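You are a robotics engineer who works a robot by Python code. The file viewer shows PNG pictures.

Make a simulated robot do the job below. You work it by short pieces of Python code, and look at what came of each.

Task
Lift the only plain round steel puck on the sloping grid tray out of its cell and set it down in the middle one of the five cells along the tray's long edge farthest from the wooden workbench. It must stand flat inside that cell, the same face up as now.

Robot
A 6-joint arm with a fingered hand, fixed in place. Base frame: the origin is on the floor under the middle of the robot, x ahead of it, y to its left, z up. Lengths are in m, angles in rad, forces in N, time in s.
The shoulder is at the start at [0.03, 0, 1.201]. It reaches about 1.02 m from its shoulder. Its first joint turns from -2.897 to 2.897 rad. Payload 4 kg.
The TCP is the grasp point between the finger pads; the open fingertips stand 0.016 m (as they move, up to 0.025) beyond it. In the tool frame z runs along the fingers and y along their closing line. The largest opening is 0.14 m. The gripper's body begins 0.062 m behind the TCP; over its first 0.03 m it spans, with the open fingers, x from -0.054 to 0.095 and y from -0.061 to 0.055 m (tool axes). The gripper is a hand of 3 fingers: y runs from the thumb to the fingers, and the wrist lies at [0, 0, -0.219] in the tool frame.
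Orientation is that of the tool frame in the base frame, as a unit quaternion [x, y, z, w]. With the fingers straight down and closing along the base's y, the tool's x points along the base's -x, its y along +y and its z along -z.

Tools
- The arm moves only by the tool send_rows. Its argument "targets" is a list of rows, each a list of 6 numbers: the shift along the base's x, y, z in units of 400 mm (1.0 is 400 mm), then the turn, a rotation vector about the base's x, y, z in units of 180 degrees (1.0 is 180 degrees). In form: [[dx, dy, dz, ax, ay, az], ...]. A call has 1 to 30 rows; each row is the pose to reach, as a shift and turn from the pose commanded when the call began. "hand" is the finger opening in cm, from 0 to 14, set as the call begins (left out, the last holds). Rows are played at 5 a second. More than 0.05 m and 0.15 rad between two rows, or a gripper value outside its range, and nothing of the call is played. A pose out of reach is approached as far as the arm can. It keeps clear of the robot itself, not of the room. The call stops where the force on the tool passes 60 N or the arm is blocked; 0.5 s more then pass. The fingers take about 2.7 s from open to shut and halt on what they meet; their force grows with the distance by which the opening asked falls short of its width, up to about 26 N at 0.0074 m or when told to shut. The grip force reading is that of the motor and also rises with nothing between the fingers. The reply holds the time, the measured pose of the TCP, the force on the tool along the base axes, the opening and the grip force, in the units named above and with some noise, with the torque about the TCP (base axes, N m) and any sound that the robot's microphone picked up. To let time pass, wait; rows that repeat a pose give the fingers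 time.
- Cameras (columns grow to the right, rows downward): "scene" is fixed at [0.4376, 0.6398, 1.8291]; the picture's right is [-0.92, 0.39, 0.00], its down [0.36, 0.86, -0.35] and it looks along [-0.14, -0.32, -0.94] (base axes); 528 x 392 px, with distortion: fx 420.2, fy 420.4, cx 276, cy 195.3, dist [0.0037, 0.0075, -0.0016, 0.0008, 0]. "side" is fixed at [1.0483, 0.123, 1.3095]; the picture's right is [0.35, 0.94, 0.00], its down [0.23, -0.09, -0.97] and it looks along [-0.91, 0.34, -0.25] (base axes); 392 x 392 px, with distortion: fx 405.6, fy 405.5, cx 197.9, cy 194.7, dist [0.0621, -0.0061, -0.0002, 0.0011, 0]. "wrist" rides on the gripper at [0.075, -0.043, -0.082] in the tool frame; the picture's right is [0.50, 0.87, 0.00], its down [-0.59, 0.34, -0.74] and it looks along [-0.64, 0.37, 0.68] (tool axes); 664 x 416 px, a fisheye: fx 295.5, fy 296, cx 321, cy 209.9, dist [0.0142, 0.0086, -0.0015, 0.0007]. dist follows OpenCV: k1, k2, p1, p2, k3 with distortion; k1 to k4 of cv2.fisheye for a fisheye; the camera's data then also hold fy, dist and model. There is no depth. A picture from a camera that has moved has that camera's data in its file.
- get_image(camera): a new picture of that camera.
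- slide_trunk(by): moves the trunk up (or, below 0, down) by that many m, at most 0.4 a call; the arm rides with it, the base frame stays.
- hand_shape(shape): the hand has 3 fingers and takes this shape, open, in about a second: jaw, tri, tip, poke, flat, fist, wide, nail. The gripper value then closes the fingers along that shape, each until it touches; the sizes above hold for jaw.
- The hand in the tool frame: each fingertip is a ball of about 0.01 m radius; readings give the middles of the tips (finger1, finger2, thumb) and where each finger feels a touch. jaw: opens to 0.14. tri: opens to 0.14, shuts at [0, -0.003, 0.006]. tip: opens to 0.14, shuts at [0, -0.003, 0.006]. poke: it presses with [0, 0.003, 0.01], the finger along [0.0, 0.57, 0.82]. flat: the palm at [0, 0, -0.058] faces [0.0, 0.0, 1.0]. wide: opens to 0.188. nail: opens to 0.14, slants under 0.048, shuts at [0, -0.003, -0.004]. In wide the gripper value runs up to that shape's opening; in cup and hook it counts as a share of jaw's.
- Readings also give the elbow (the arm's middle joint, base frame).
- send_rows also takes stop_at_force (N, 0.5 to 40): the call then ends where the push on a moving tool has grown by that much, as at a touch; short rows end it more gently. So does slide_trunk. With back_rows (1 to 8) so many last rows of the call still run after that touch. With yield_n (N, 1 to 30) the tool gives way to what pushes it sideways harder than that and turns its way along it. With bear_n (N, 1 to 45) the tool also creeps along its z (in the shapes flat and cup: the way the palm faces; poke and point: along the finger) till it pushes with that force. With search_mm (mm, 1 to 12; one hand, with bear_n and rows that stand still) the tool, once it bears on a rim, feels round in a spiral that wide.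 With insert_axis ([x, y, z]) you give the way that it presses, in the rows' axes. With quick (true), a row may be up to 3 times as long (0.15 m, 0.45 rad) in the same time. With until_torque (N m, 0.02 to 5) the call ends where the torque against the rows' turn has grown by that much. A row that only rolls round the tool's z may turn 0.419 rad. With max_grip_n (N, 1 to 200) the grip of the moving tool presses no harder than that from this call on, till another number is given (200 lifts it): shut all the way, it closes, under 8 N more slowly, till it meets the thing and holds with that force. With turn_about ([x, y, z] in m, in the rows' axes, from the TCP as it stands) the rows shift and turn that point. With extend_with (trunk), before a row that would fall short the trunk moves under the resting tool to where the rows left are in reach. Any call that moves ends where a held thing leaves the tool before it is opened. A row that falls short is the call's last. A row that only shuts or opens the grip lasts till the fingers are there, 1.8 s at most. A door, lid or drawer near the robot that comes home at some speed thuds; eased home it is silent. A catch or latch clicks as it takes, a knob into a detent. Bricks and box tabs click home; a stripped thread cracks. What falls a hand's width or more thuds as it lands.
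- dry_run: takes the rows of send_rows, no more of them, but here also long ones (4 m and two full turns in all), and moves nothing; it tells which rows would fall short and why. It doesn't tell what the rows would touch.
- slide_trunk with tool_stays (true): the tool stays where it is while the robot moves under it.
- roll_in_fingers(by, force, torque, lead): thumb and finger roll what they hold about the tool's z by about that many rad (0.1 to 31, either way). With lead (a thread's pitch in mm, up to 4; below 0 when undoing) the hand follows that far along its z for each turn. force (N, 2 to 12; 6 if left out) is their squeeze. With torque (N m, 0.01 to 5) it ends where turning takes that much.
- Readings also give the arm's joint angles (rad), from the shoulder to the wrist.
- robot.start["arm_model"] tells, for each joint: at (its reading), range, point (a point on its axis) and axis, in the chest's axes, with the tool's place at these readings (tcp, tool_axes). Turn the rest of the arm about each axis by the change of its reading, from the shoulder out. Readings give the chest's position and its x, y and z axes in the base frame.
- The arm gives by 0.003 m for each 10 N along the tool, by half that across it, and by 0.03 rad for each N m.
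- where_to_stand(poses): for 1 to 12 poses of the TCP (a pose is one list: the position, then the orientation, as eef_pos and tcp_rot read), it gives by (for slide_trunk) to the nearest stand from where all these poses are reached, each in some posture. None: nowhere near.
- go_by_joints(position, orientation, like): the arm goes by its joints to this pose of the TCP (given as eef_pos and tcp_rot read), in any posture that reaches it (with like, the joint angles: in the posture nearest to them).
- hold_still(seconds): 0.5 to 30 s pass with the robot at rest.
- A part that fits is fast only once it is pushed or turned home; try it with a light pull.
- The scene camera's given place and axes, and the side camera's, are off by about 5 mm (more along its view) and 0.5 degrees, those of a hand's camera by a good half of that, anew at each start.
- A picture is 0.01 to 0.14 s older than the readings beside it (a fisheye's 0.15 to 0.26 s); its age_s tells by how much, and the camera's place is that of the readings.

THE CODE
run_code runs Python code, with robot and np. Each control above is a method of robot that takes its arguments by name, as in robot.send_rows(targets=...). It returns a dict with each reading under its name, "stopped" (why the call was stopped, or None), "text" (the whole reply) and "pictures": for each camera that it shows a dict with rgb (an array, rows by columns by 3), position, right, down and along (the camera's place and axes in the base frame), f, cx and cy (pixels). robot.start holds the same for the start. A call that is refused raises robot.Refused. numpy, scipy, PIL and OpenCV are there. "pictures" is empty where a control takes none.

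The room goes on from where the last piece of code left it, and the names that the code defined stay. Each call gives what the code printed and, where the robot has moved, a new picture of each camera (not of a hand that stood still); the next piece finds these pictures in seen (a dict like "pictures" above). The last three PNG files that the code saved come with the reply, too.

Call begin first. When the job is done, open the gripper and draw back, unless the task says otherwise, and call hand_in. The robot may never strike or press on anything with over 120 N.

Request:
begin()

```text
The code runs in /workdir/runs/start0.
time: 0.0
eef_pos: [0.1857, 0.2751, 1.1983]
tcp_rot: [0.0, 1.0, 0.001, -0.001]
force: [0.7, 0.0, 0.3]
moment: [0.01, 0.02, 0.0]
opening: 0.1397
gripper_force: 0.0
shape: jaw
fingertips: [[0.0692, 0.04, 0.0064], [-0.0693, 0.0396, 0.006], [0.0006, -0.0799, 0.0057]]
joint angles: [-1.054, -0.257, 0.0, 1.986, 0.002, 1.569, -0.518]
elbow: [-0.0152, -0.0797, 1.5514]
trunk travel left (down, up): [-0.2, 0.39]
chest position: [0.0014, -0.0001, 1.2011]
chest axes: [[1.0, 0.0, -0.0001], [0.0, 1.0, -0.0001], [0.0001, 0.0001, 1.0]]
at 0 s; pictures: scene, wrist, side
```

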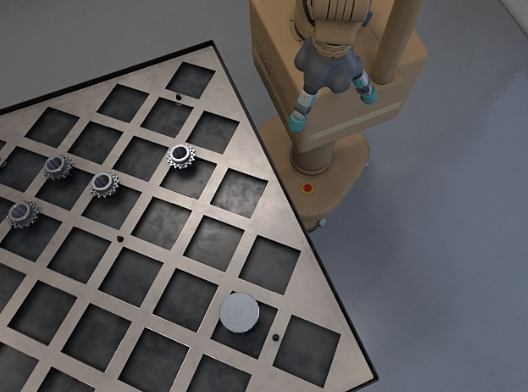

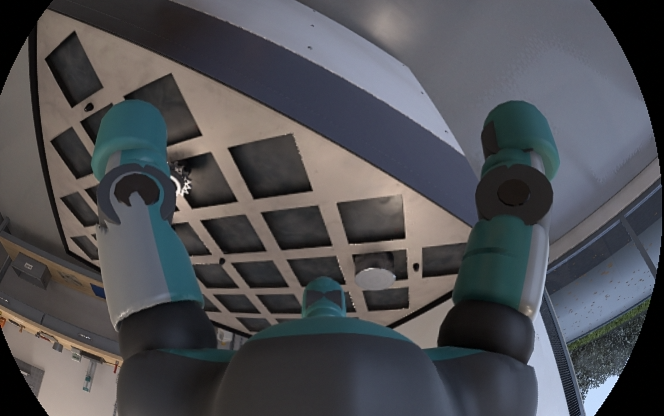

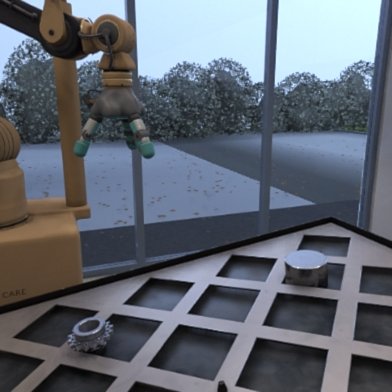

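```python
import numpy as np, cv2
from PIL import Image
print(robot.start.keys())
for k,v in robot.start.items():
    if k!='pictures': print(k, v)
for c,p in robot.start['pictures'].items():
    print(c,{k:v for k,v in p.items() if k!='rgb'})
    im=Image.fromarray(p['rgb']); im=im.resize((im.width*3,im.height*3),Image.LANCZOS); im.save(f'{c}0.png')
```

```text
dict_keys(['stopped', 'text', 'time', 'eef_pos', 'tcp_rot', 'force', 'moment', 'opening', 'gripper_force', 'shape', 'fingertips', 'joint angles', 'elbow', 'trunk travel left (down, up)', 'chest position', 'chest axes', 'pictures', 'arm_model'])
stopped None
text time: 0.0
eef_pos: [0.1857, 0.2751, 1.1983]
tcp_rot: [0.0, 1.0, 0.001, -0.001]
force: [0.7, 0.0, 0.3]
moment: [0.01, 0.02, 0.0]
opening: 0.1397
gripper_force: 0.0
shape: jaw
fingertips: [[0.0692, 0.04, 0.0064], [-0.0693, 0.0396, 0.006], [0.0006, -0.0799, 0.0057]]
joint angles: [-1.054, -0.257, 0.0, 1.986, 0.002, 1.569, -0.518]
elbow: [-0.0152, -0.0797, 1.5514]
trunk travel left (down, up): [-0.2, 0.39]
chest position: [0.0014, -0.0001, 1.2011]
chest axes: [[1.0, 0.0, -0.0001], [0.0, 1.0, -0.0001], [0.0001, 0.0001, 1.0]]
time 0.0
eef_pos [0.1857, 0.2751, 1.1983]
tcp_rot [0.0, 1.0, 0.001, -0.001]
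force [0.7, 0.0, 0.3]
moment [0.01, 0.02, 0.0]
opening 0.1397
gripper_force 0.0
shape jaw
fingertips [[0.0692, 0.04, 0.0064], [-0.0693, 0.0396, 0.006], [0.0006, -0.0799, 0.0057]]
joint angles [-1.054, -0.257, 0.0, 1.986, 0.002, 1.569, -0.518]
elbow [-0.0152, -0.0797, 1.5514]
trunk travel left (down, up) [-0.2, 0.39]
chest position [0.0014, -0.0001, 1.2011]
chest axes [[1.0, 0.0, -0.0001], [0.0, 1.0, -0.0001], [0.0001, 0.0001, 1.0]]
arm_model {'at': [-1.05348, -0.25691, 0.0, 1.98584, 0.00192, 1.5694, -0.51766], 'range': [[-2.86234, 2.86234], [-0.90757, 1.46608], [0.0, 0.0], [0.48869, 2.9147], [-2.86234, 2.86234], [-2.00713, 2.00713], [-3.00197, 3.00197]], 'point': [[0.0299, -0.0001, -0.1654], [0.0299, -0.0001, 0.0002], [0.0162, -0.0243, 0.1059], [-0.0158, -0.0806, 0.3523], [0.1362, 0.1867, 0.2168], [0.1857, 0.2736, 0.2169], [0.1856, 0.2737, 0.1519]], 'axis': [[0.0001, 0.0001, -1.0], [0.0, 0.0, 0.0], [0.0, 0.0, 0.0], [0.0, 0.0, 0.0], [0.4946, 0.8691, 0.0001], [-0.8691, 0.4946, 0.002], [-0.001, 0.0023, -1.0]], 'slides': [False, False, False, False, False, False, False], 'tcp': [0.1855, 0.2741, -0.0022], 'tool_axes': [[-1.0, -0.0003, 0.001], [-0.0002, 1.0, 0.0023], [-0.001, 0.0023, -1.0]]}
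scene {'position': array([0.4376, 0.6398, 1.8291]), 'right': array([-0.9227,  0.3855,  0.    ]), 'down': array([ 0.361,  0.864, -0.351]), 'along': array([-0.1353, -0.3239, -0.9364]), 'f': 420.2, 'cx': 276.0, 'cy': 195.3, 'fy': 420.4, 'dist': array([ 0.0037,  0.0075, -0.0016,  0.0008,  0.    ]), 'model': 'radial', 'age_s': 0.029}
wrist {'position': array([0.1119, 0.2302, 1.2798]), 'right': array([-0.5019,  0.8649,  0.0015]), 'down': array([0.587 , 0.3393, 0.735 ]), 'along': array([ 0.6352,  0.3698, -0.678 ]), 'f': 295.5, 'cx': 321.0, 'cy': 209.9, 'fy': 296.0, 'dist': array([ 0.0142,  0.0086, -0.0015,  0.0007]), 'model': 'fisheye', 'age_s': 0.209}
side {'position': array([1.0483, 0.123 , 1.3095]), 'right': array([0.3539, 0.9353, 0.    ]), 'down': array([ 0.232 , -0.0878, -0.9687]), 'along': array([-0.9061,  0.3428, -0.2481]), 'f': 405.6, 'cx': 197.9, 'cy': 194.7, 'fy': 405.5, 'dist': array([ 0.0621, -0.0061, -0.0002,  0.0011,  0.    ]), 'model': 'radial', 'age_s': 0.039}
at 0 s; pictures: scene0.png, wrist0.png, side0.png
```

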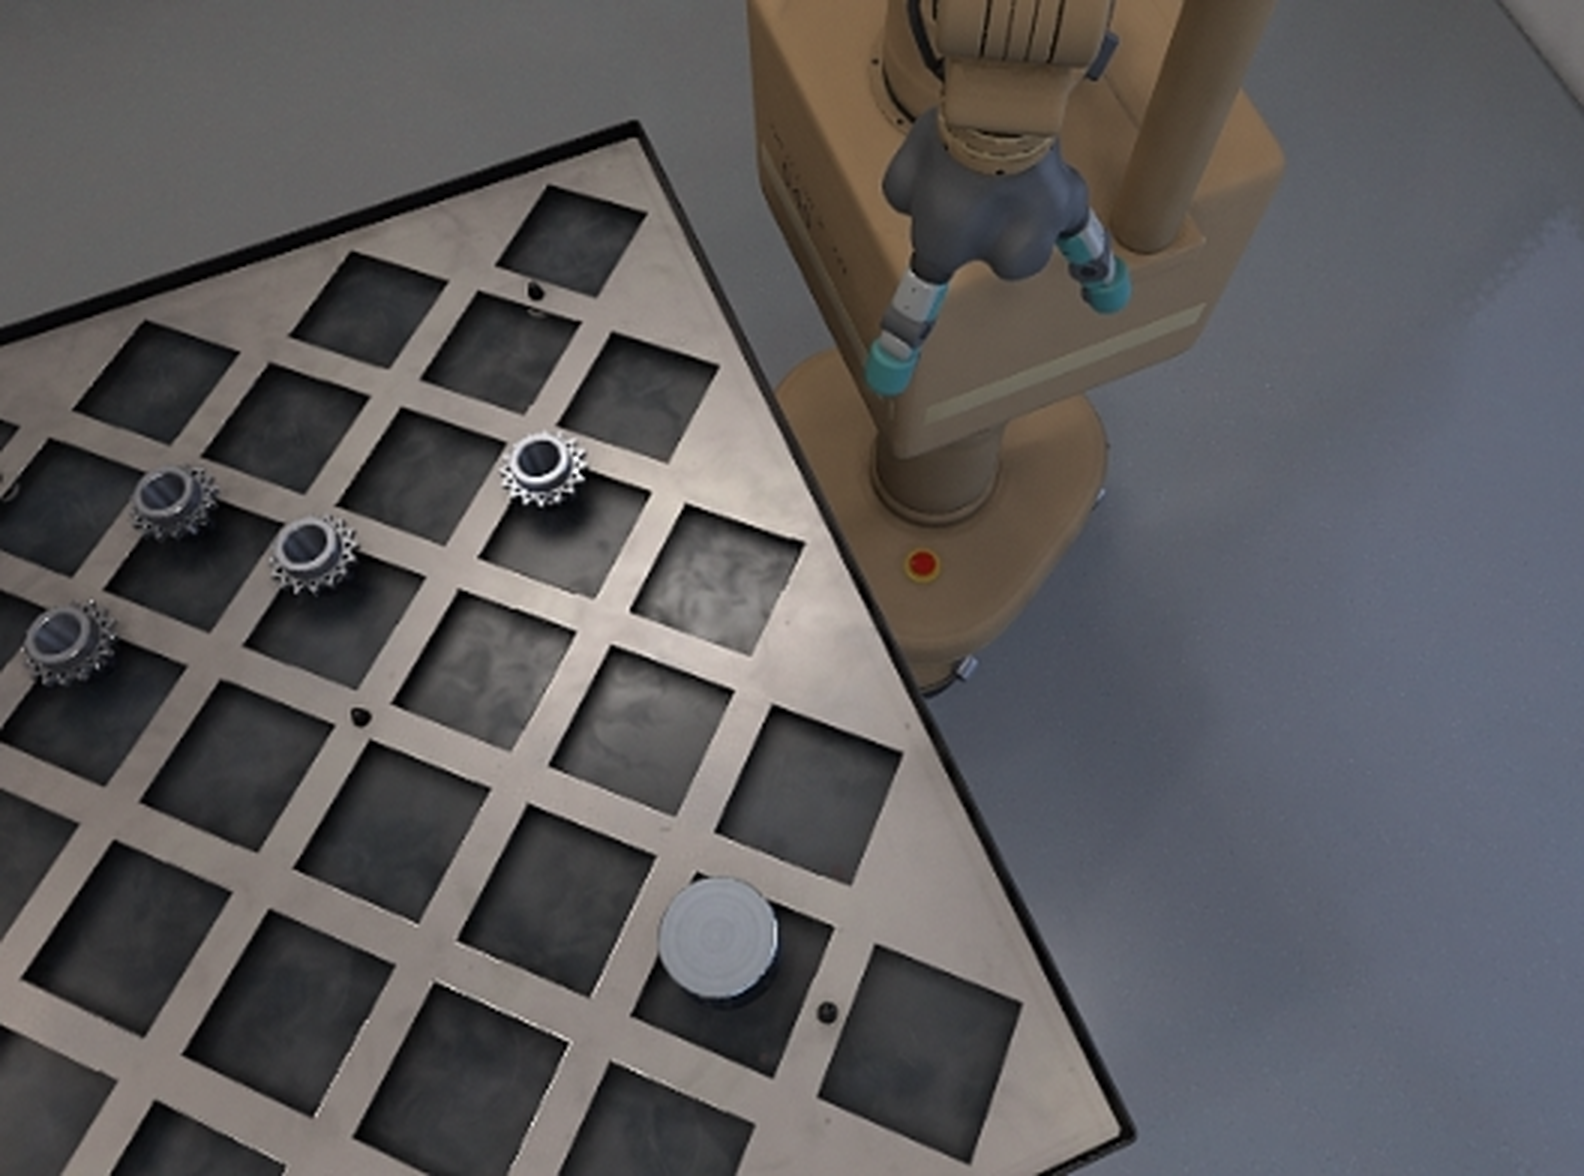

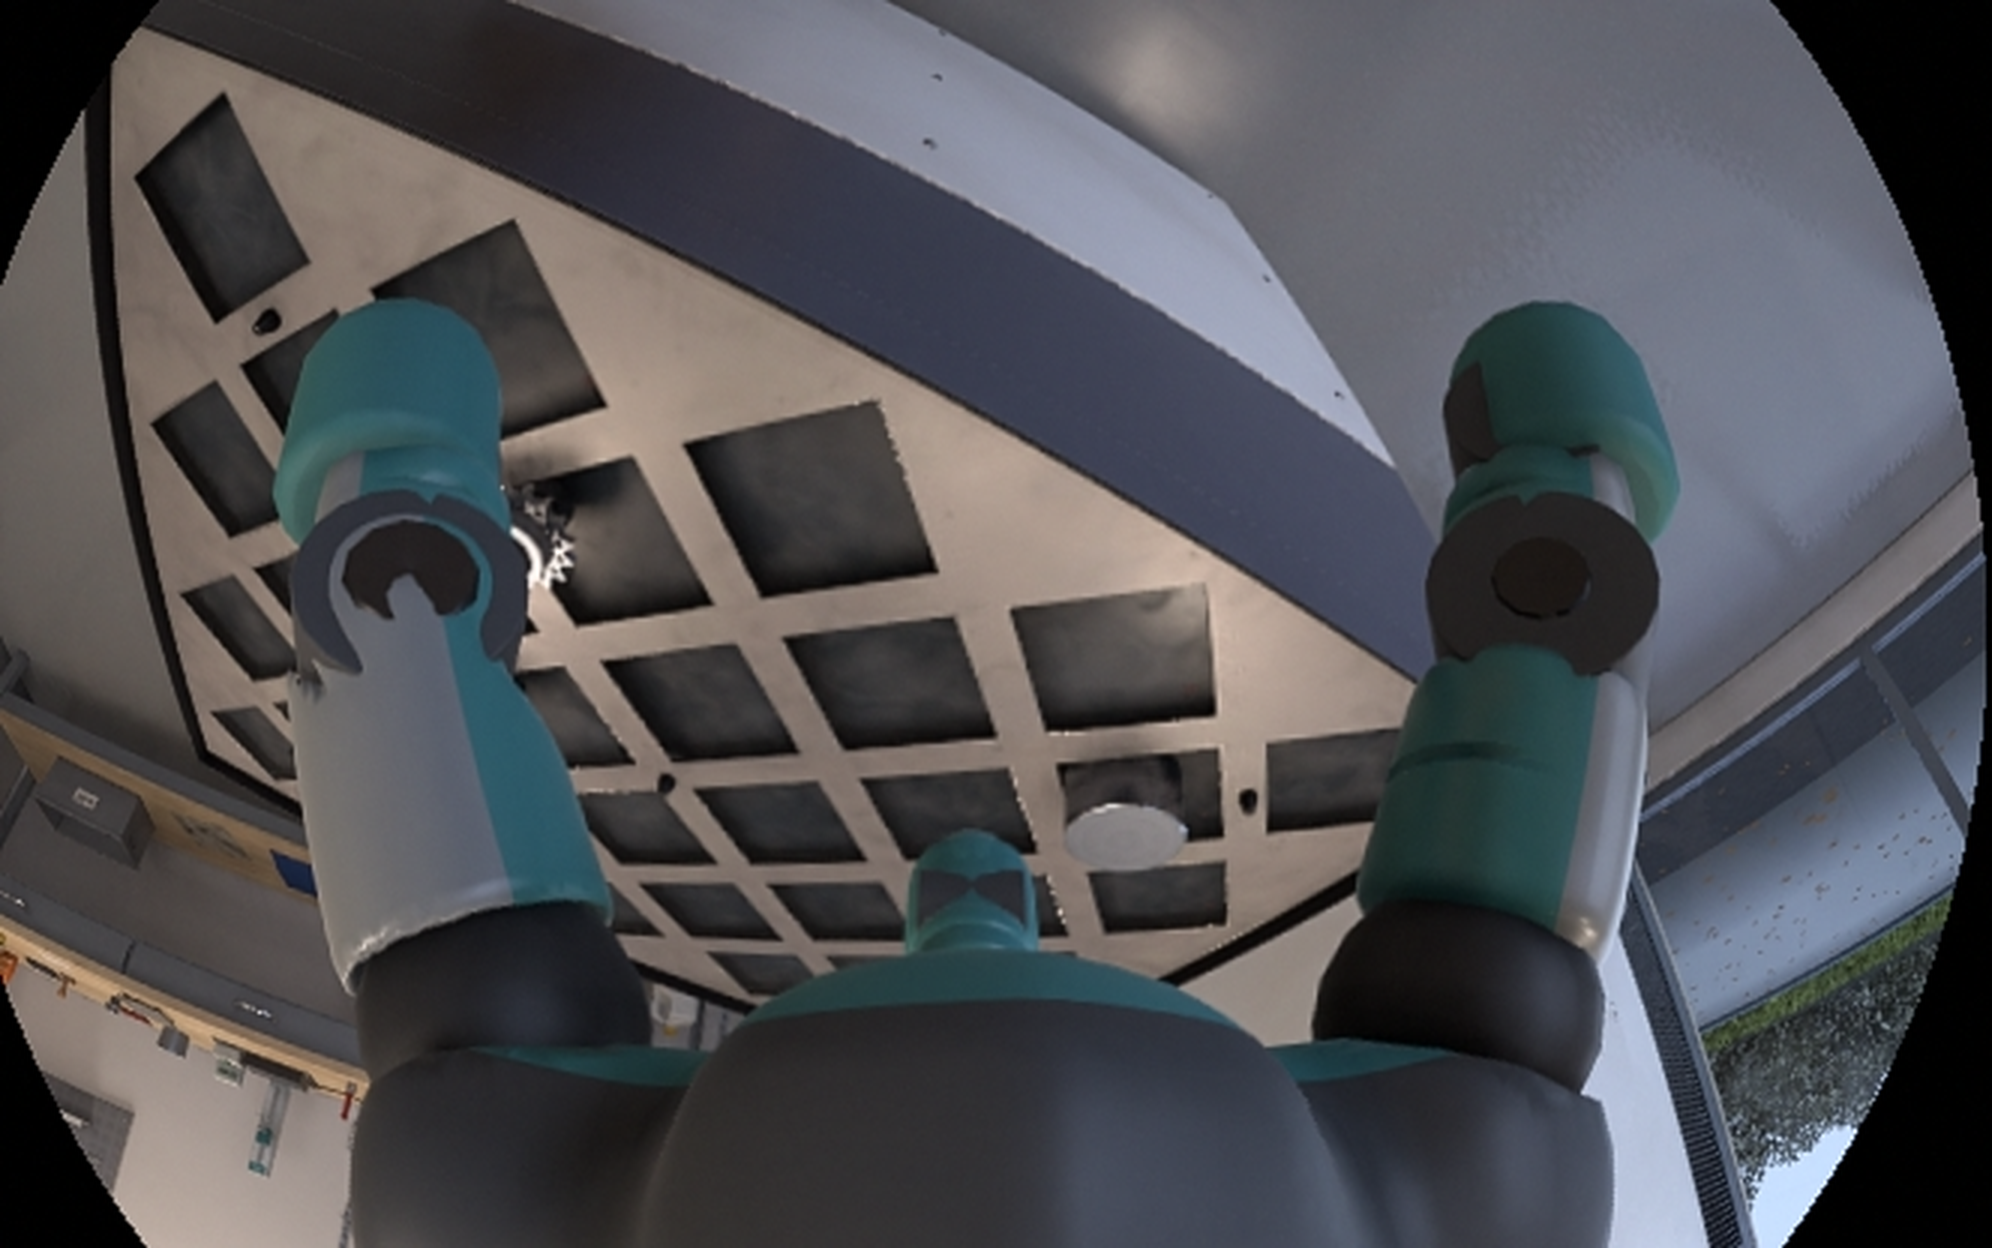

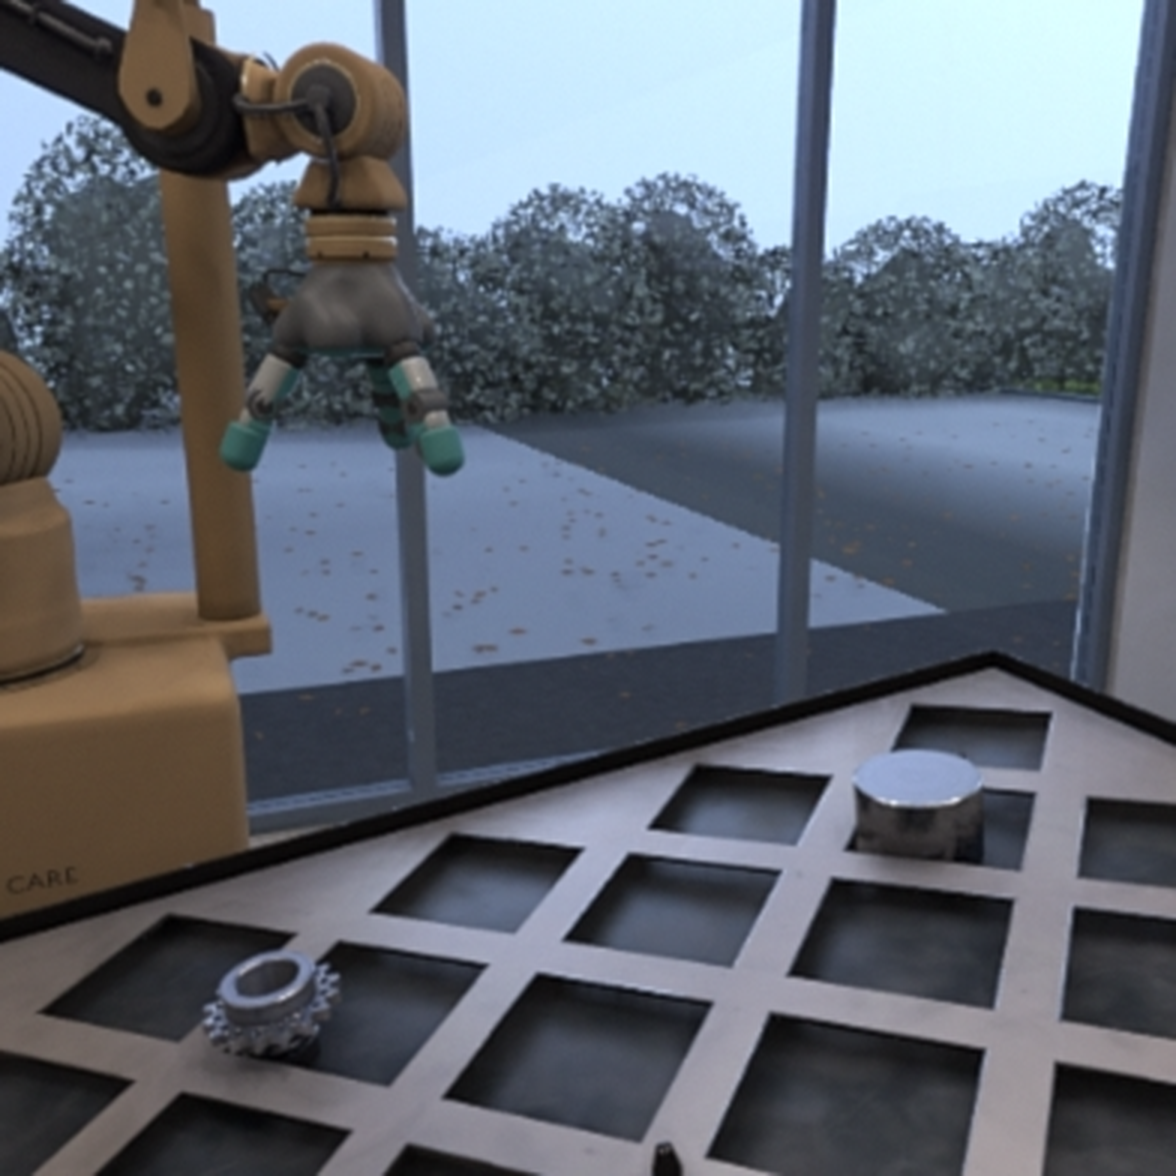

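```python
from scipy.spatial.transform import Rotation as Rot
from scipy.optimize import least_squares
np.set_printoptions(precision=4,suppress=True)
def Kof(p): return np.array([[p['f'],0,p['cx']],[0,p['fy'],p['cy']],[0,0,1.]])
def Rof(p):
    R=np.array([p['right'],p['down'],p['along']]); u,s,vt=np.linalg.svd(R); return u@vt
def ray(p,uv):
    uv=np.array(uv,float).reshape(-1,2)
    if p['model']=='fisheye':
        x=(uv[:,0]-p['cx'])/p['f']; y=(uv[:,1]-p['cy'])/p['fy']; td=np.hypot(x,y); t=td.copy(); k=p['dist']
        for i in range(20):
            t=td/(1+k[0]*t**2+k[1]*t**4+k[2]*t**6+k[3]*t**8)
        s=np.sin(t)/np.maximum(td,1e-9)
        d=np.c_[x*s,y*s,np.cos(t)]
    else:
        n=cv2.undistortPoints(uv.reshape(-1,1,2),Kof(p),np.array(p['dist'])).reshape(-1,2)
        d=np.c_[n,np.ones(len(n))]; d/=np.linalg.norm(d,axis=1)[:,None]
    return (d@Rof(p)).squeeze()
def proj(p,X):
    X=np.array(X,float).reshape(-1,3); c=(X-p['position'])@Rof(p).T
    if p['model']=='fisheye':
        r=np.hypot(c[:,0],c[:,1]); t=np.arctan2(r,c[:,2]); k=p['dist']
        td=t*(1+k[0]*t**2+k[1]*t**4+k[2]*t**6+k[3]*t**8)
        return np.c_[p['cx']+p['f']*td*c[:,0]/r,p['cy']+p['fy']*td*c[:,1]/r].squeeze()
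    x=c[:,0]/c[:,2]; y=c[:,1]/c[:,2]; r2=x*x+y*y; k1,k2,p1,p2,k3=p['dist']
    f=1+k1*r2+k2*r2**2+k3*r2**3
    xd=x*f+2*p1*x*y+p2*(r2+2*x*x); yd=y*f+p1*(r2+2*y*y)+2*p2*x*y
    return np.c_[p['cx']+p['f']*xd,p['cy']+p['fy']*yd].squeeze()
def tri(obs):
    A=np.zeros((3,3));b=np.zeros(3)
    for p,uv in obs:
        d=ray(p,uv); M=np.eye(3)-np.outer(d,d); A+=M; b+=M@p['position']
    X=np.linalg.solve(A,b)
    return X,[np.round(proj(p,X)-np.array(uv),1) for p,uv in obs]
S0=robot.start['pictures']
sc,wr,sd=S0['scene'],S0['wrist'],S0['side']
def u3(a,b): return ((a+.5)/3-.5,(b+.5)/3-.5)
print('puck top',tri([(sc,u3(717,937)),(sd,u3(918,776)),(wr,u3(1126,836))]))
# cell corners
pts={'c3_a':[(sc,u3(686,505)),(sd,u3(372,911)),(wr,u3(684,444))],
'c3_b':[(sc,u3(804,542)),(sd,u3(453,833)),(wr,u3(881,401))],
'c3_c':[(sc,u3(752,655)),(sd,u3(583,849)),(wr,u3(938,571))],
'c3_d':[(sc,u3(630,611)),(sd,u3(514,932)),(wr,u3(760,598))],
'c4_a':[(sc,u3(773,705)),(sd,u3(649,828)),(wr,u3(1012,608))],
'c4_b':[(sc,u3(903,753)),(sd,u3(699,765)),(wr,u3(1206,583))],
'c4_c':[(sc,u3(851,885)),(sd,u3(832,775)),(wr,u3(1216,714))],
'c4_d':[(sc,u3(715,832)),(sd,u3(797,845)),(wr,u3(1047,732))],
'c1_b':[(sc,u3(646,212)),(wr,u3(226,92))],
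'c1_a':[(sc,u3(549,185)),(wr,u3(135,178))],
'c5_b':[(sc,u3(1022,1003)),(sd,u3(912,705))],
'c5_c':[(sc,u3(971,1163)),(sd,u3(1051,713))],
'cornerL':[(sc,u3(1135,1138)),(sd,u3(995,651))],
}
P={}
for k,o in pts.items():
    P[k],e=tri(o); print(k,P[k],e)
print('bench',ray(wr,u3(200,830)),ray(wr,u3(150,1010)),ray(wr,u3(20,730)),ray(wr,u3(350,1085)))
```

```text
puck top (array([0.4726, 0.5498, 1.0146]), [array([1.6, 1.1]), array([-0.1, -0.5]), array([-2.2,  0. ])])
c3_a [0.3846 0.2313 0.9407] [array([0.7, 1.2]), array([-0.4, -0.4]), array([-1.8,  0.2])]
c3_b [0.3135 0.2998 0.9486] [array([1. , 1.9]), array([ 0.1, -1.1]), array([-3.9, -0.8])]
c3_c [0.3828 0.3682 0.9571] [array([0.7, 1.1]), array([ 0.7, -1.1]), array([-2.8, -1.1])]
c3_d [0.4535 0.2996 0.9505] [array([0.5, 1.1]), array([ 0.1, -0.6]), array([-1.7, -0.3])]
c4_a [0.3826 0.4116 0.9635] [array([1.1, 1.5]), array([-0.3, -0.8]), array([-2.6, -0.2])]
c4_b [0.3125 0.4804 0.9704] [array([1.4, 1.7]), array([-0.4, -1.2]), array([-3.2, -0.7])]
c4_c [0.3813 0.5486 0.9801] [array([1.1, 1. ]), array([ 0.2, -1.2]), array([-2.4, -0.9])]
c4_d [0.4523 0.4803 0.9723] [array([1. , 1.3]), array([-0.1, -0.9]), array([-2.1, -0.4])]
c1_b [ 0.3165 -0.0675  0.8989] [array([0.4, 1.1]), array([-1.9, -0. ])]
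c1_a [ 0.3864 -0.1343  0.8934] [array([0.2, 0.6]), array([-0.9, -0. ])]
c5_b [0.3132 0.6571 0.9913] [array([-0.1,  0.7]), array([-0.6, -0.1])]
c5_c [0.382  0.7267 0.9998] [array([-0.1,  0.3]), array([-0.3, -0. ])]
cornerL [0.2882 0.7504 1.0165] [array([-0.1,  0.5]), array([-0.4, -0. ])]
bench [ 0.8934 -0.3412 -0.2923] [ 0.9358 -0.334  -0.113 ] [ 0.8036 -0.5276 -0.2753] [ 0.9845 -0.1265 -0.1212]
at 0 s; pictures: none, as the robot has not moved
```

```python
last=dict(robot.start)
def pose(r=None):
    r=r or last
    return np.array(r['eef_pos']),Rot.from_quat(r['tcp_rot'])
def brief(r):
    print({k:r.get(k) for k in ['stopped','time','eef_pos','tcp_rot','force','moment','opening','gripper_force']})
def mkrows(p1,R1,step=0.03,astep=0.1,hold=0):
    p0,R0=pose(); d=np.array(p1)-p0; rv=(R1*R0.inv()).as_rotvec() if R1 is not None else np.zeros(3)
    n=int(max(1,np.ceil(np.linalg.norm(d)/step),np.ceil(np.linalg.norm(rv)/astep)))
    rows=[list(np.r_[d*(i/n)/0.4,rv*(i/n)/np.pi]) for i in range(1,n+1)]
    rows+= [rows[-1]]*hold
    return [[float(x) for x in r] for r in rows]
def go(p1,R1=None,step=0.03,astep=0.1,hold=0,quiet=False,**kw):
    global last
    rows=mkrows(p1,R1,step,astep,hold)
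    assert len(rows)<=30,len(rows)
    last=robot.send_rows(targets=rows,**kw)
    if not quiet: brief(last)
    return last
Rdown=Rot.from_quat([0,1,0,0])
def save(p,name,s=2,crop=None):
    im=Image.fromarray(p['rgb'])
    if crop: im=im.crop(crop)
    im.resize((int(im.width*s),int(im.height*s)),Image.LANCZOS).save(name)
R1=Rot.from_euler('y',-20,degrees=True)*Rot.from_euler('z',-30,degrees=True)*Rdown
print(robot.dry_run(targets=mkrows([0.36,0.28,1.36],R1))['text'])
```

```text
every row is in reach
fingertips at the last pose, as now bent (base frame): [[0.325, 0.348, 1.341], [0.437, 0.279, 1.382], [0.324, 0.21, 1.341]]
at 0 s; pictures: scene, wrist, side
```

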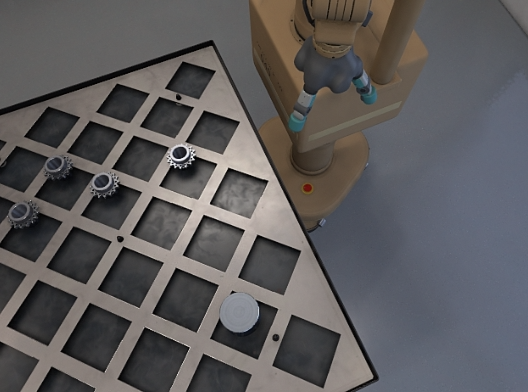

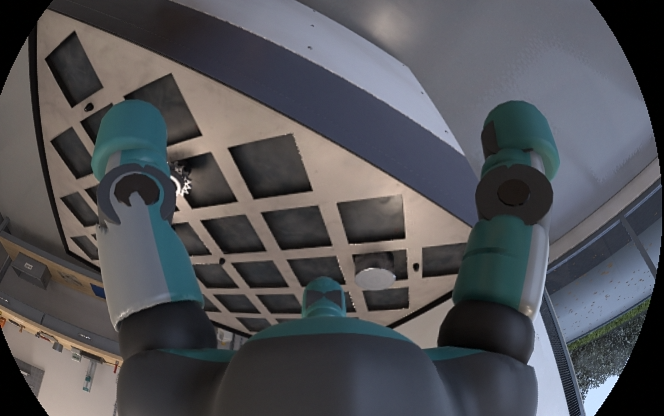

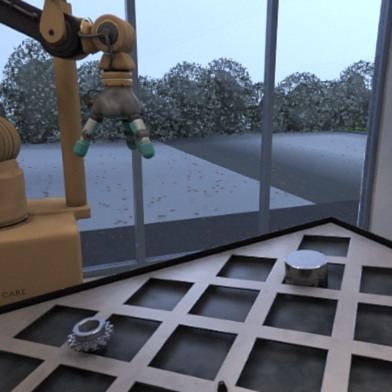

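```python
go([0.36,0.28,1.36],R1,hold=2)
V1=robot.get_image(camera='wrist')['pictures']['wrist']; save(V1,'w.png',3)
```

```text
{'stopped': None, 'time': 2.2, 'eef_pos': [0.358, 0.2787, 1.3584], 'tcp_rot': [0.255, 0.951, 0.044, 0.168], 'force': [0.9, -0.4, -0.3], 'moment': [-0.05, -0.06, 0.01], 'opening': 0.1397, 'gripper_force': 0.0}
at 2 s; pictures: scene, wrist, side, w.png
```

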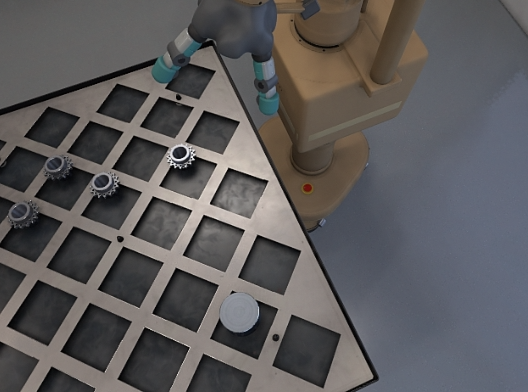

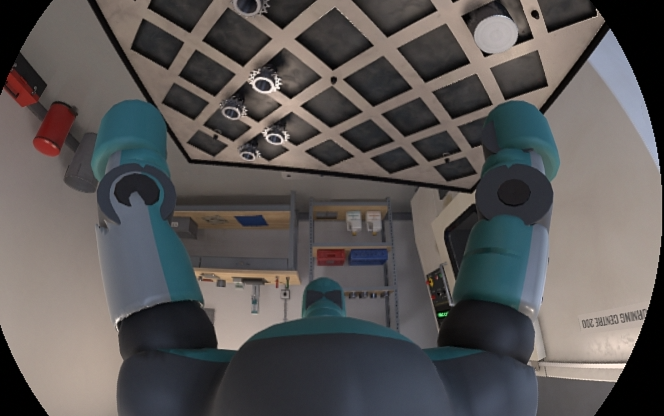

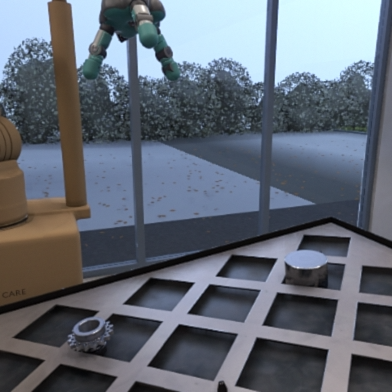

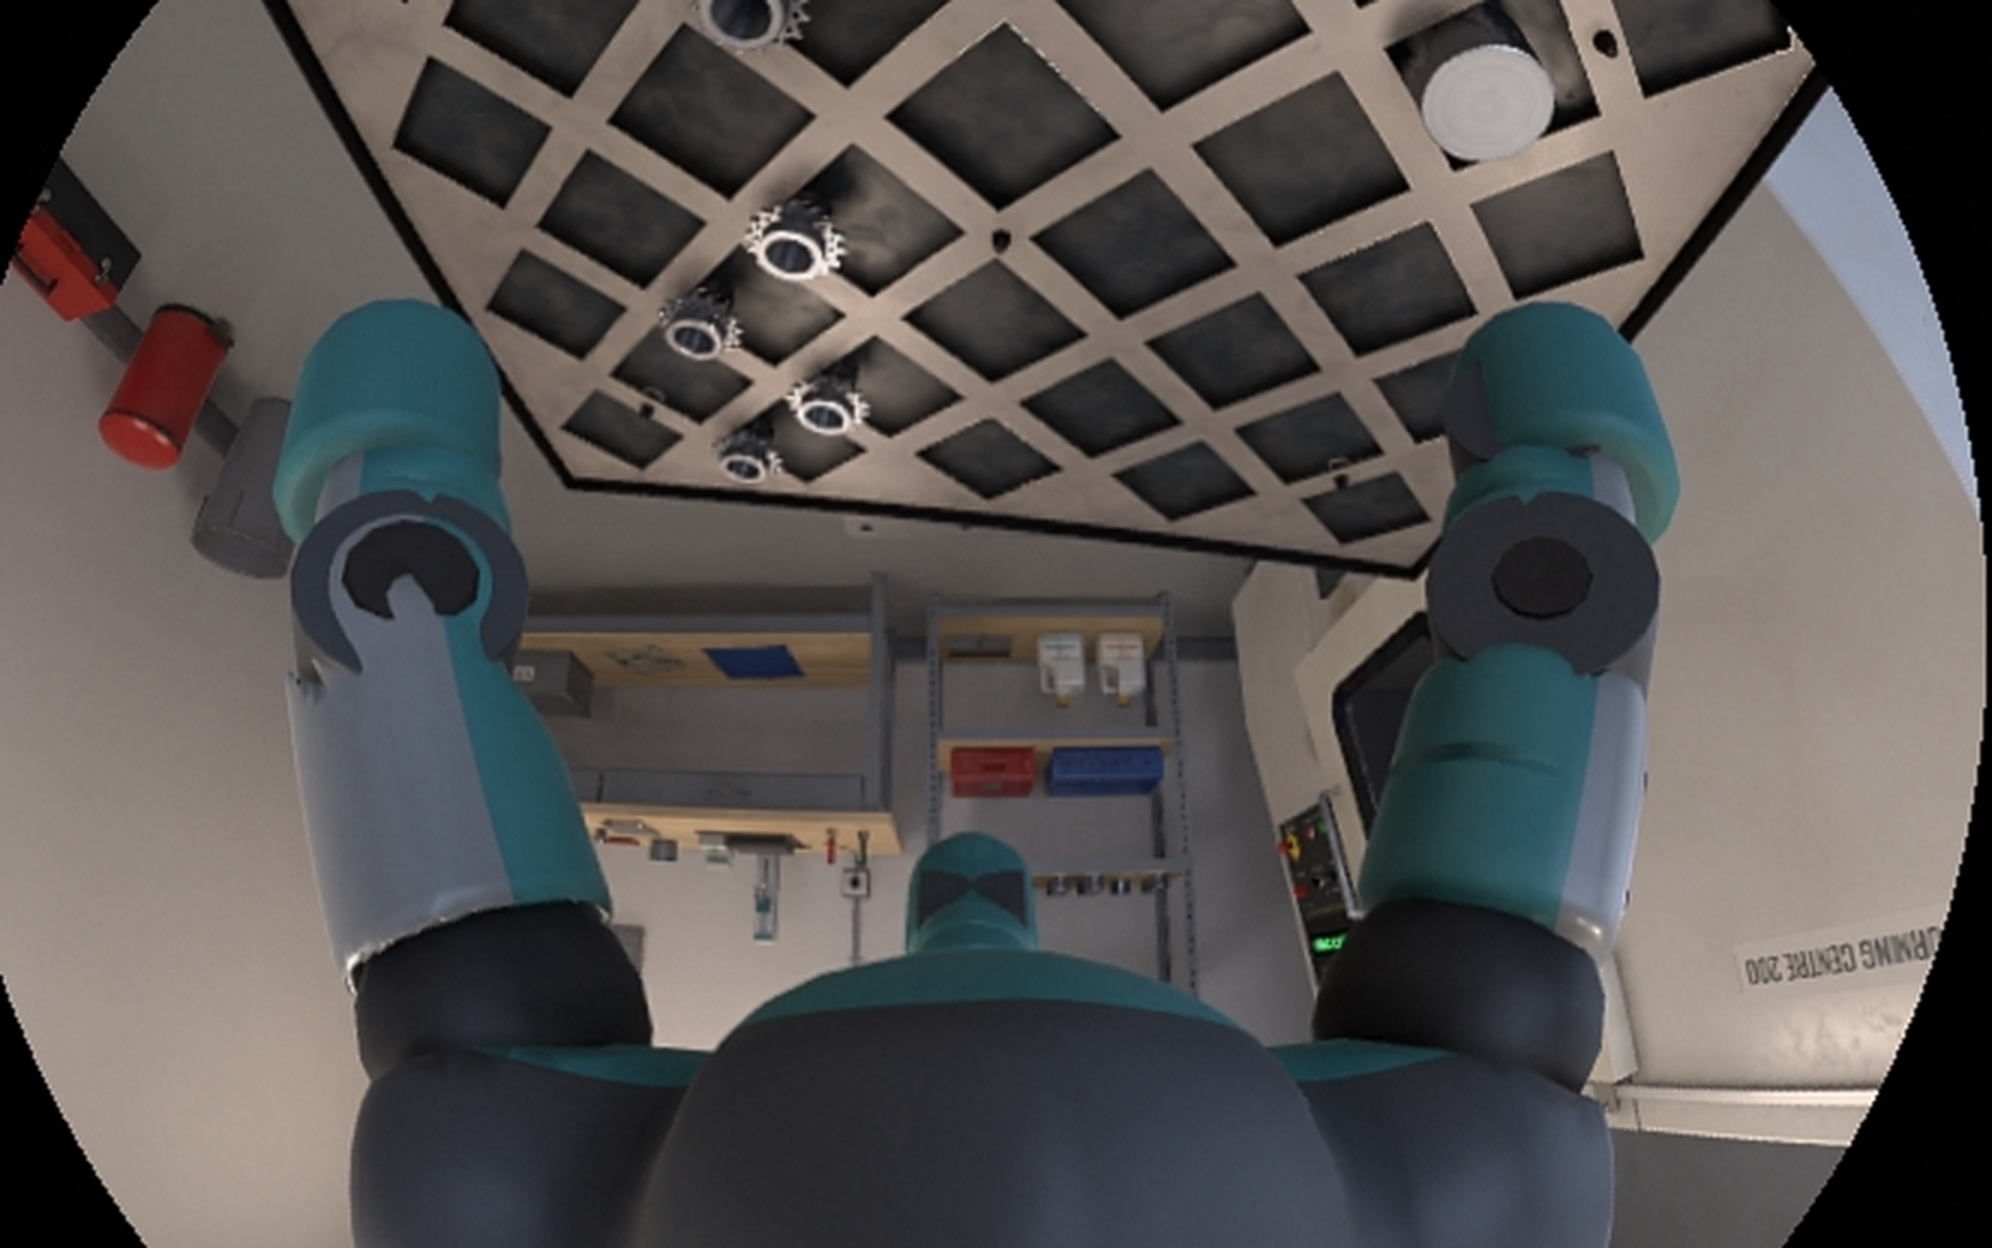

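```python
print('pin',tri([(sc,u3(827,1012)),(wr,u3(1248,800)),(V1,u3(1605,43))]))
A=np.array([P[k] for k in P if k[1] in '1345' ])
co=np.linalg.lstsq(np.c_[A[:,:2],np.ones(len(A))],A[:,2],rcond=None)[0]; print(co)
Rt=Rot.from_euler('x',np.arctan(co[1]))
def Ry(yaw): return Rt*Rot.from_euler('z',yaw,degrees=True)*Rdown
views=[]
def look():
    p=robot.get_image(camera='wrist')['pictures']['wrist']; 
    r=robot.hold_still(seconds=0.5)
    views.append(p); return p
go([0.40,0.30,1.12],Ry(-30),hold=3)
p=look(); save(p,'w1.png',3)
go([0.47,0.53,1.15],Ry(-30),hold=3)
p=look(); save(p,'w2.png',3)
```

```text
pin (array([0.4253, 0.6159, 0.9971]), [array([1.9, 0.5]), array([-1.5,  0.4]), array([-0.4,  0.2])])
[0.0216 0.1258 0.9024]
{'stopped': None, 'time': 4.7, 'eef_pos': [0.4022, 0.3001, 1.1198], 'tcp_rot': [0.258, 0.964, 0.061, -0.014], 'force': [-0.9, -0.5, -0.2], 'moment': [0.01, 0.01, 0.0], 'opening': 0.1397, 'gripper_force': 0.0}
{'stopped': None, 'time': 7.9, 'eef_pos': [0.4682, 0.53, 1.1524], 'tcp_rot': [0.26, 0.964, 0.06, -0.018], 'force': [0.2, -0.7, 0.2], 'moment': [0.01, 0.02, -0.01], 'opening': 0.1397, 'gripper_force': 0.1}
at 8 s; pictures: scene, wrist, side, w1.png, w2.png
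```

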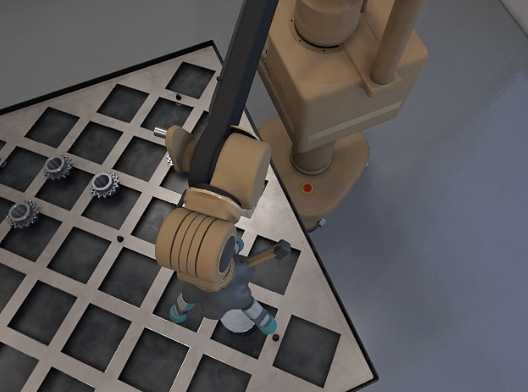

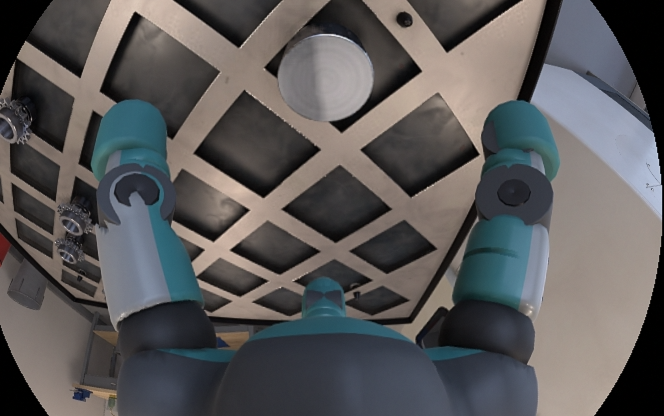

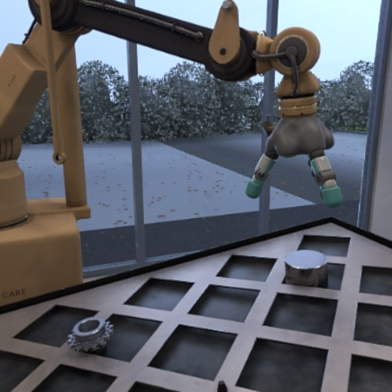

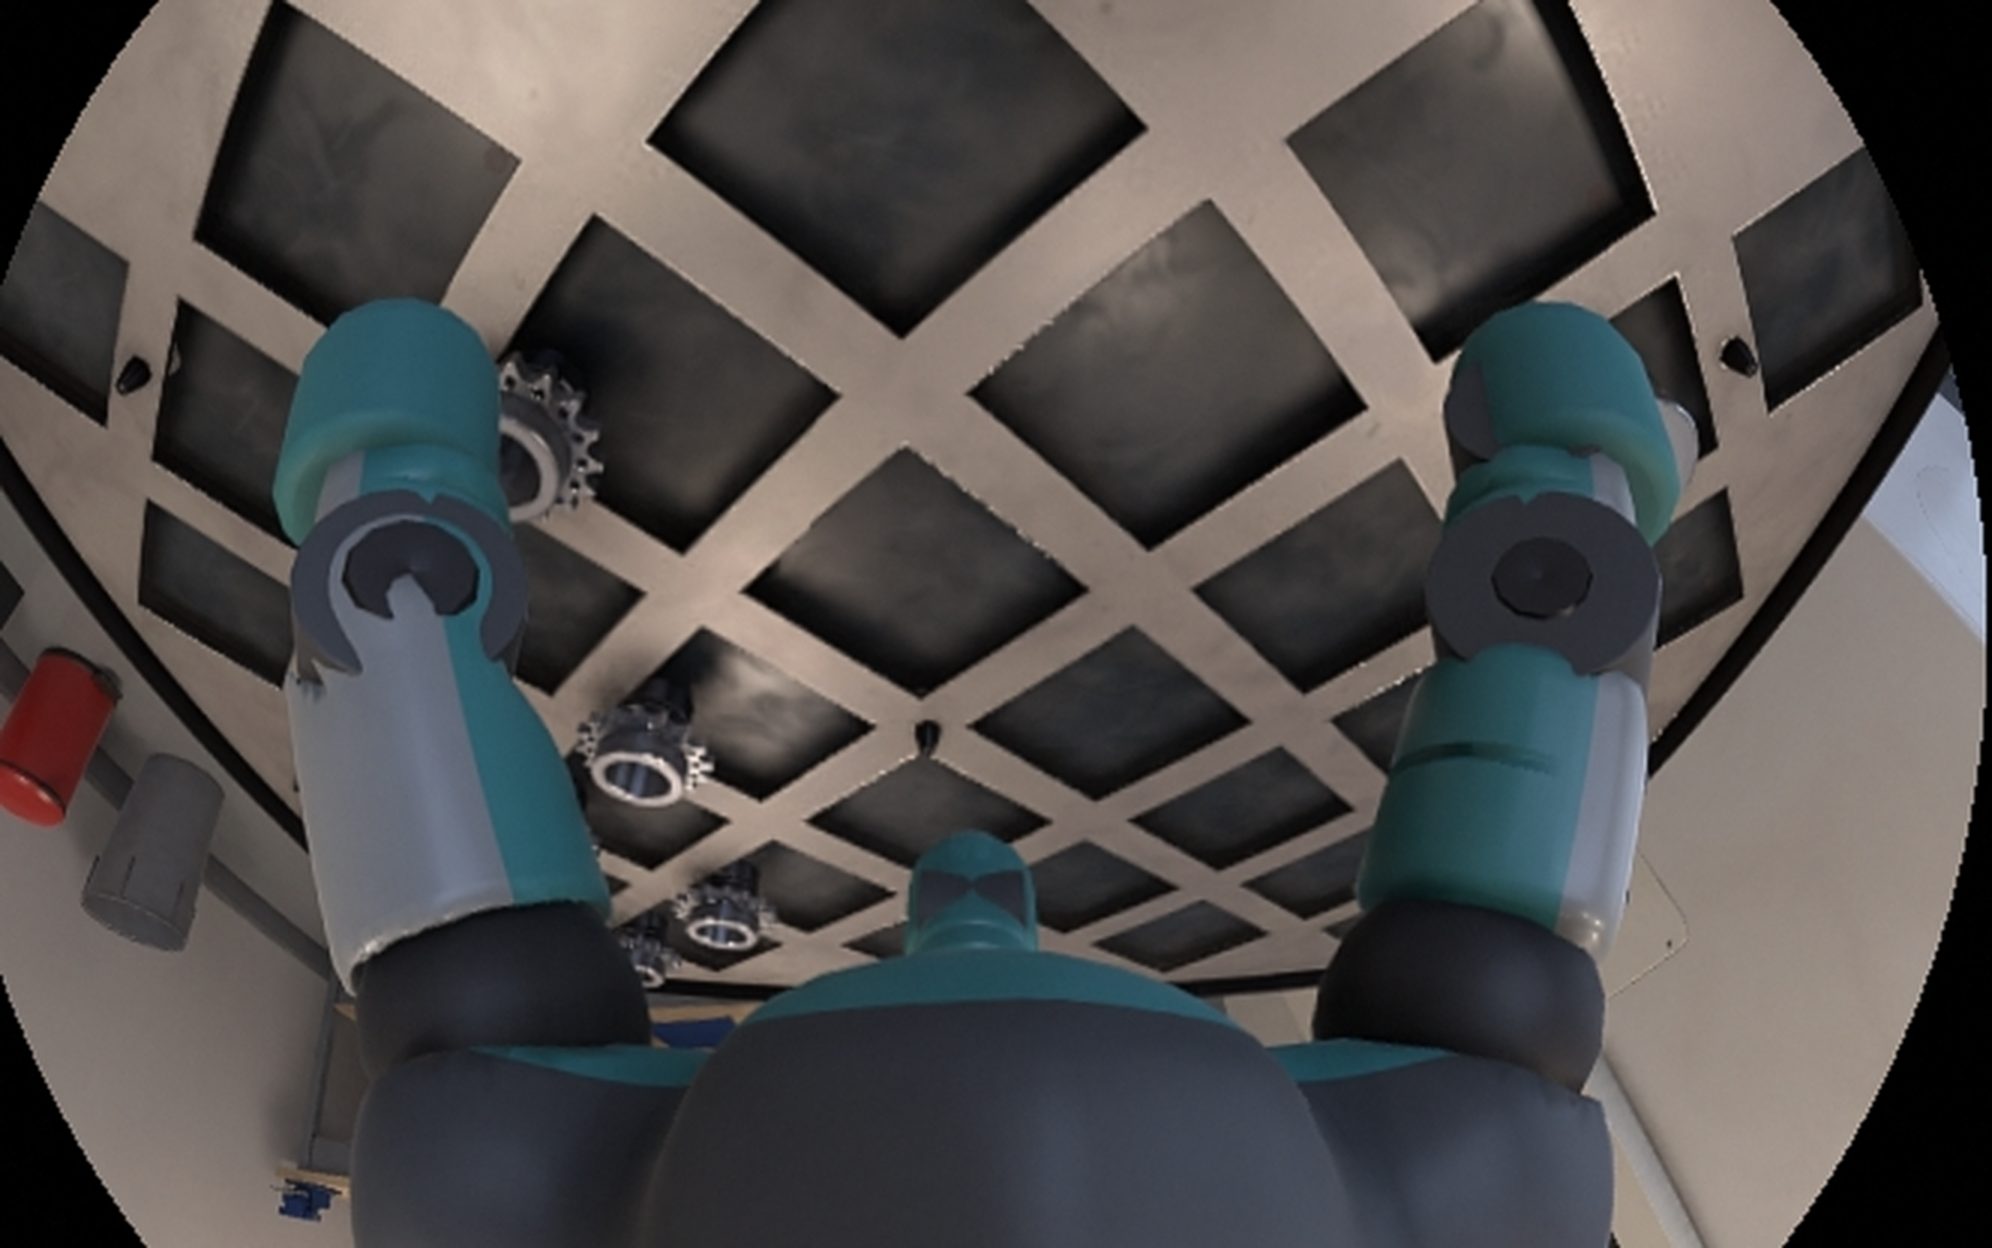

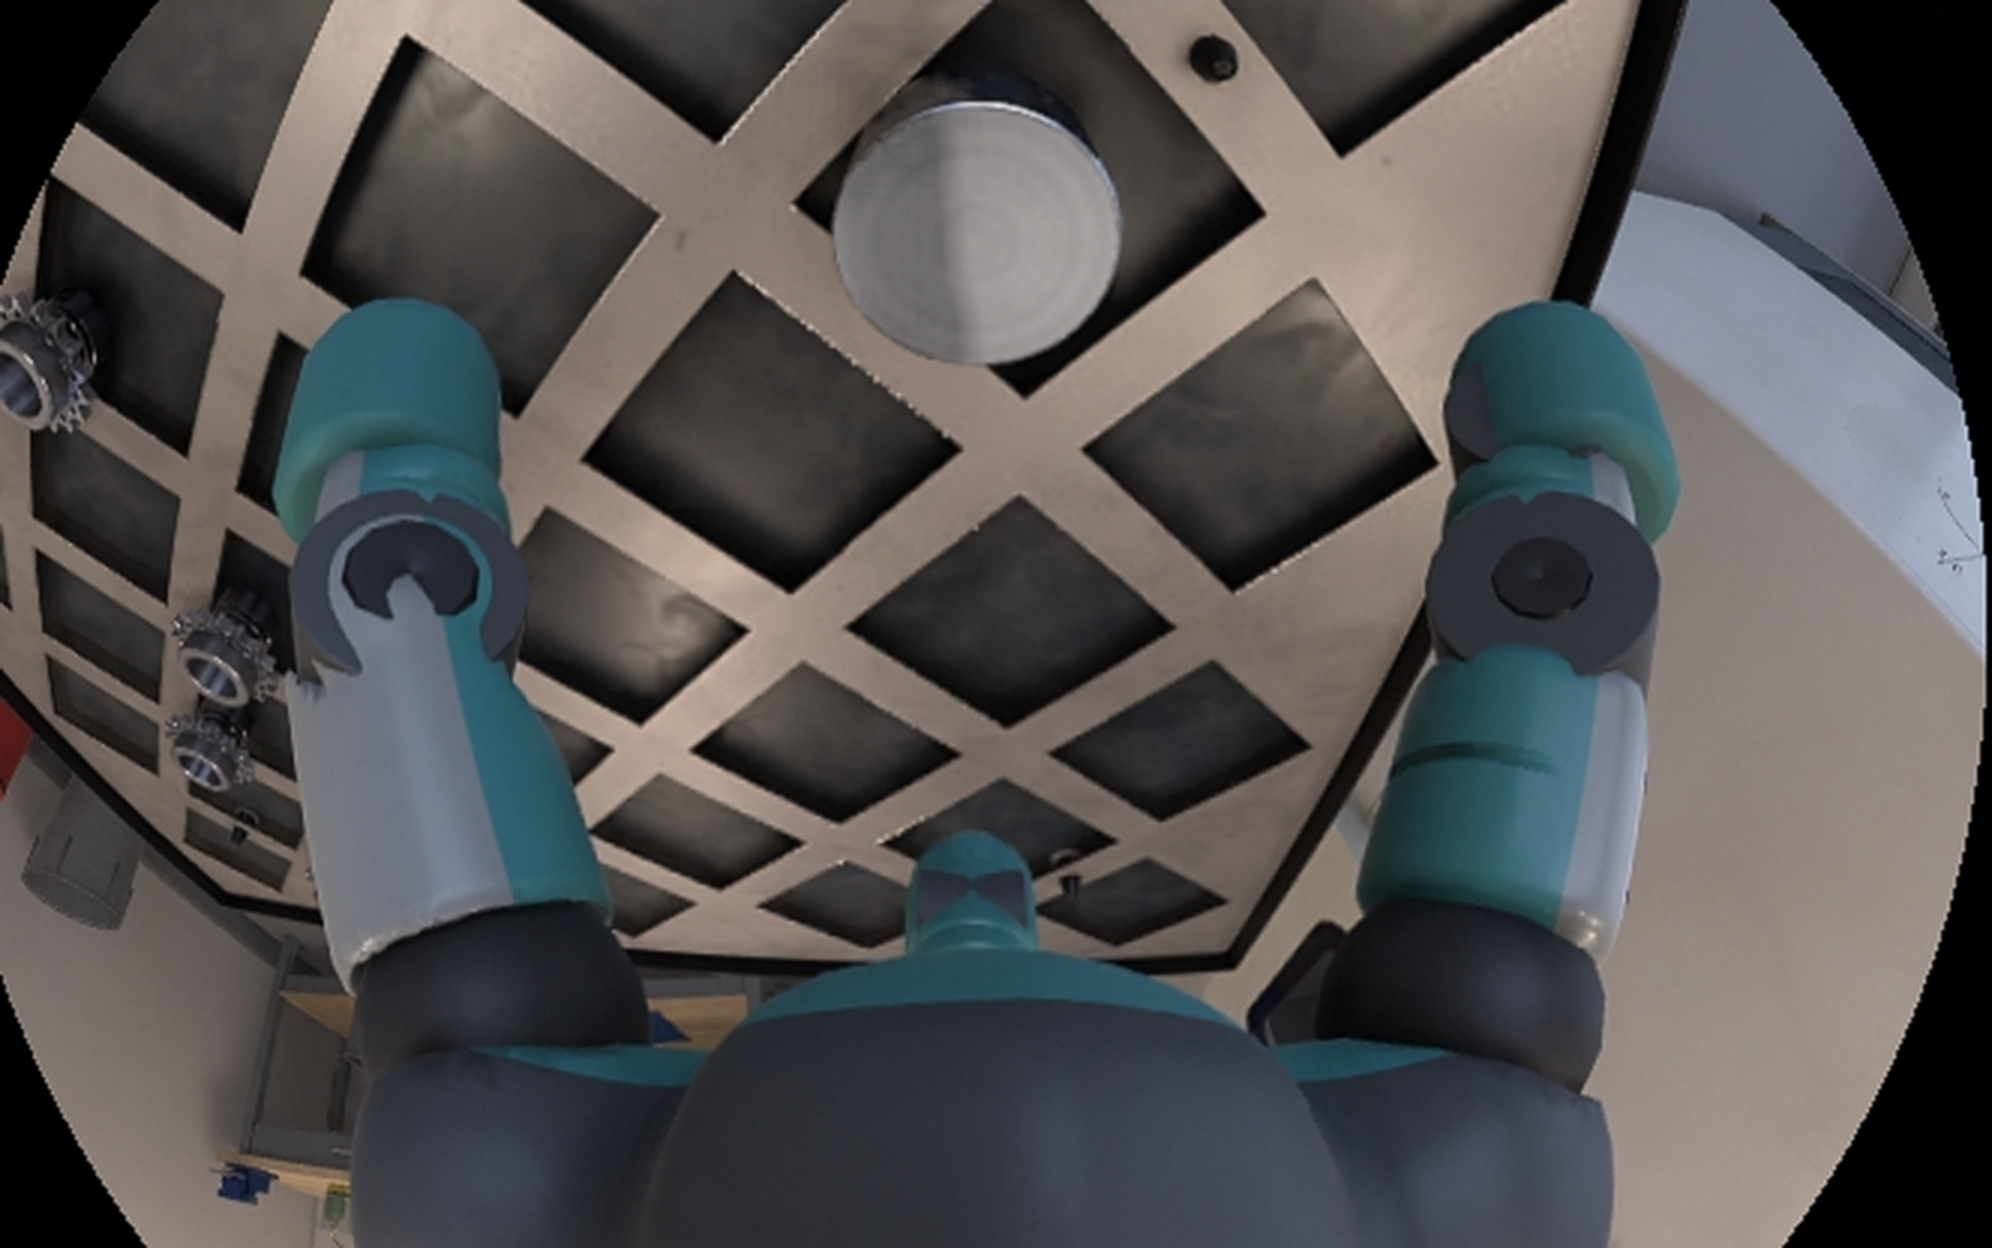

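```python
print(last['joint angles'])
go([0.47,0.53,1.13],Ry(-85),hold=3); print(last['joint angles'])
p=look(); save(p,'w3.png',3)
go([0.46,0.51,1.10],Ry(35),hold=3); print(last['joint angles'])
p=look(); save(p,'w4.png',3)
```

```text
[-0.852, 0.747, 0.0, 1.866, 0.086, 1.48, -0.197]
{'stopped': None, 'time': 11.0, 'eef_pos': [0.4726, 0.532, 1.1276], 'tcp_rot': [0.673, 0.737, 0.049, -0.042], 'force': [0.1, -0.6, 0.4], 'moment': [0.02, -0.02, 0.01], 'opening': 0.1397, 'gripper_force': 0.1}
[-0.85, 0.77, 0.0, 1.923, 0.084, 1.471, 0.756]
{'stopped': None, 'time': 16.4, 'eef_pos': [0.459, 0.5077, 1.1014], 'tcp_rot': [-0.299, 0.952, 0.06, 0.022], 'force': [-0.7, 0.2, 1.1], 'moment': [0.02, -0.01, -0.01], 'opening': 0.1397, 'gripper_force': 0.1}
[-0.843, 0.733, 0.0, 2.04, 0.082, 1.473, -1.34]
at 17 s; pictures: scene, wrist, side, w3.png, w4.png
```

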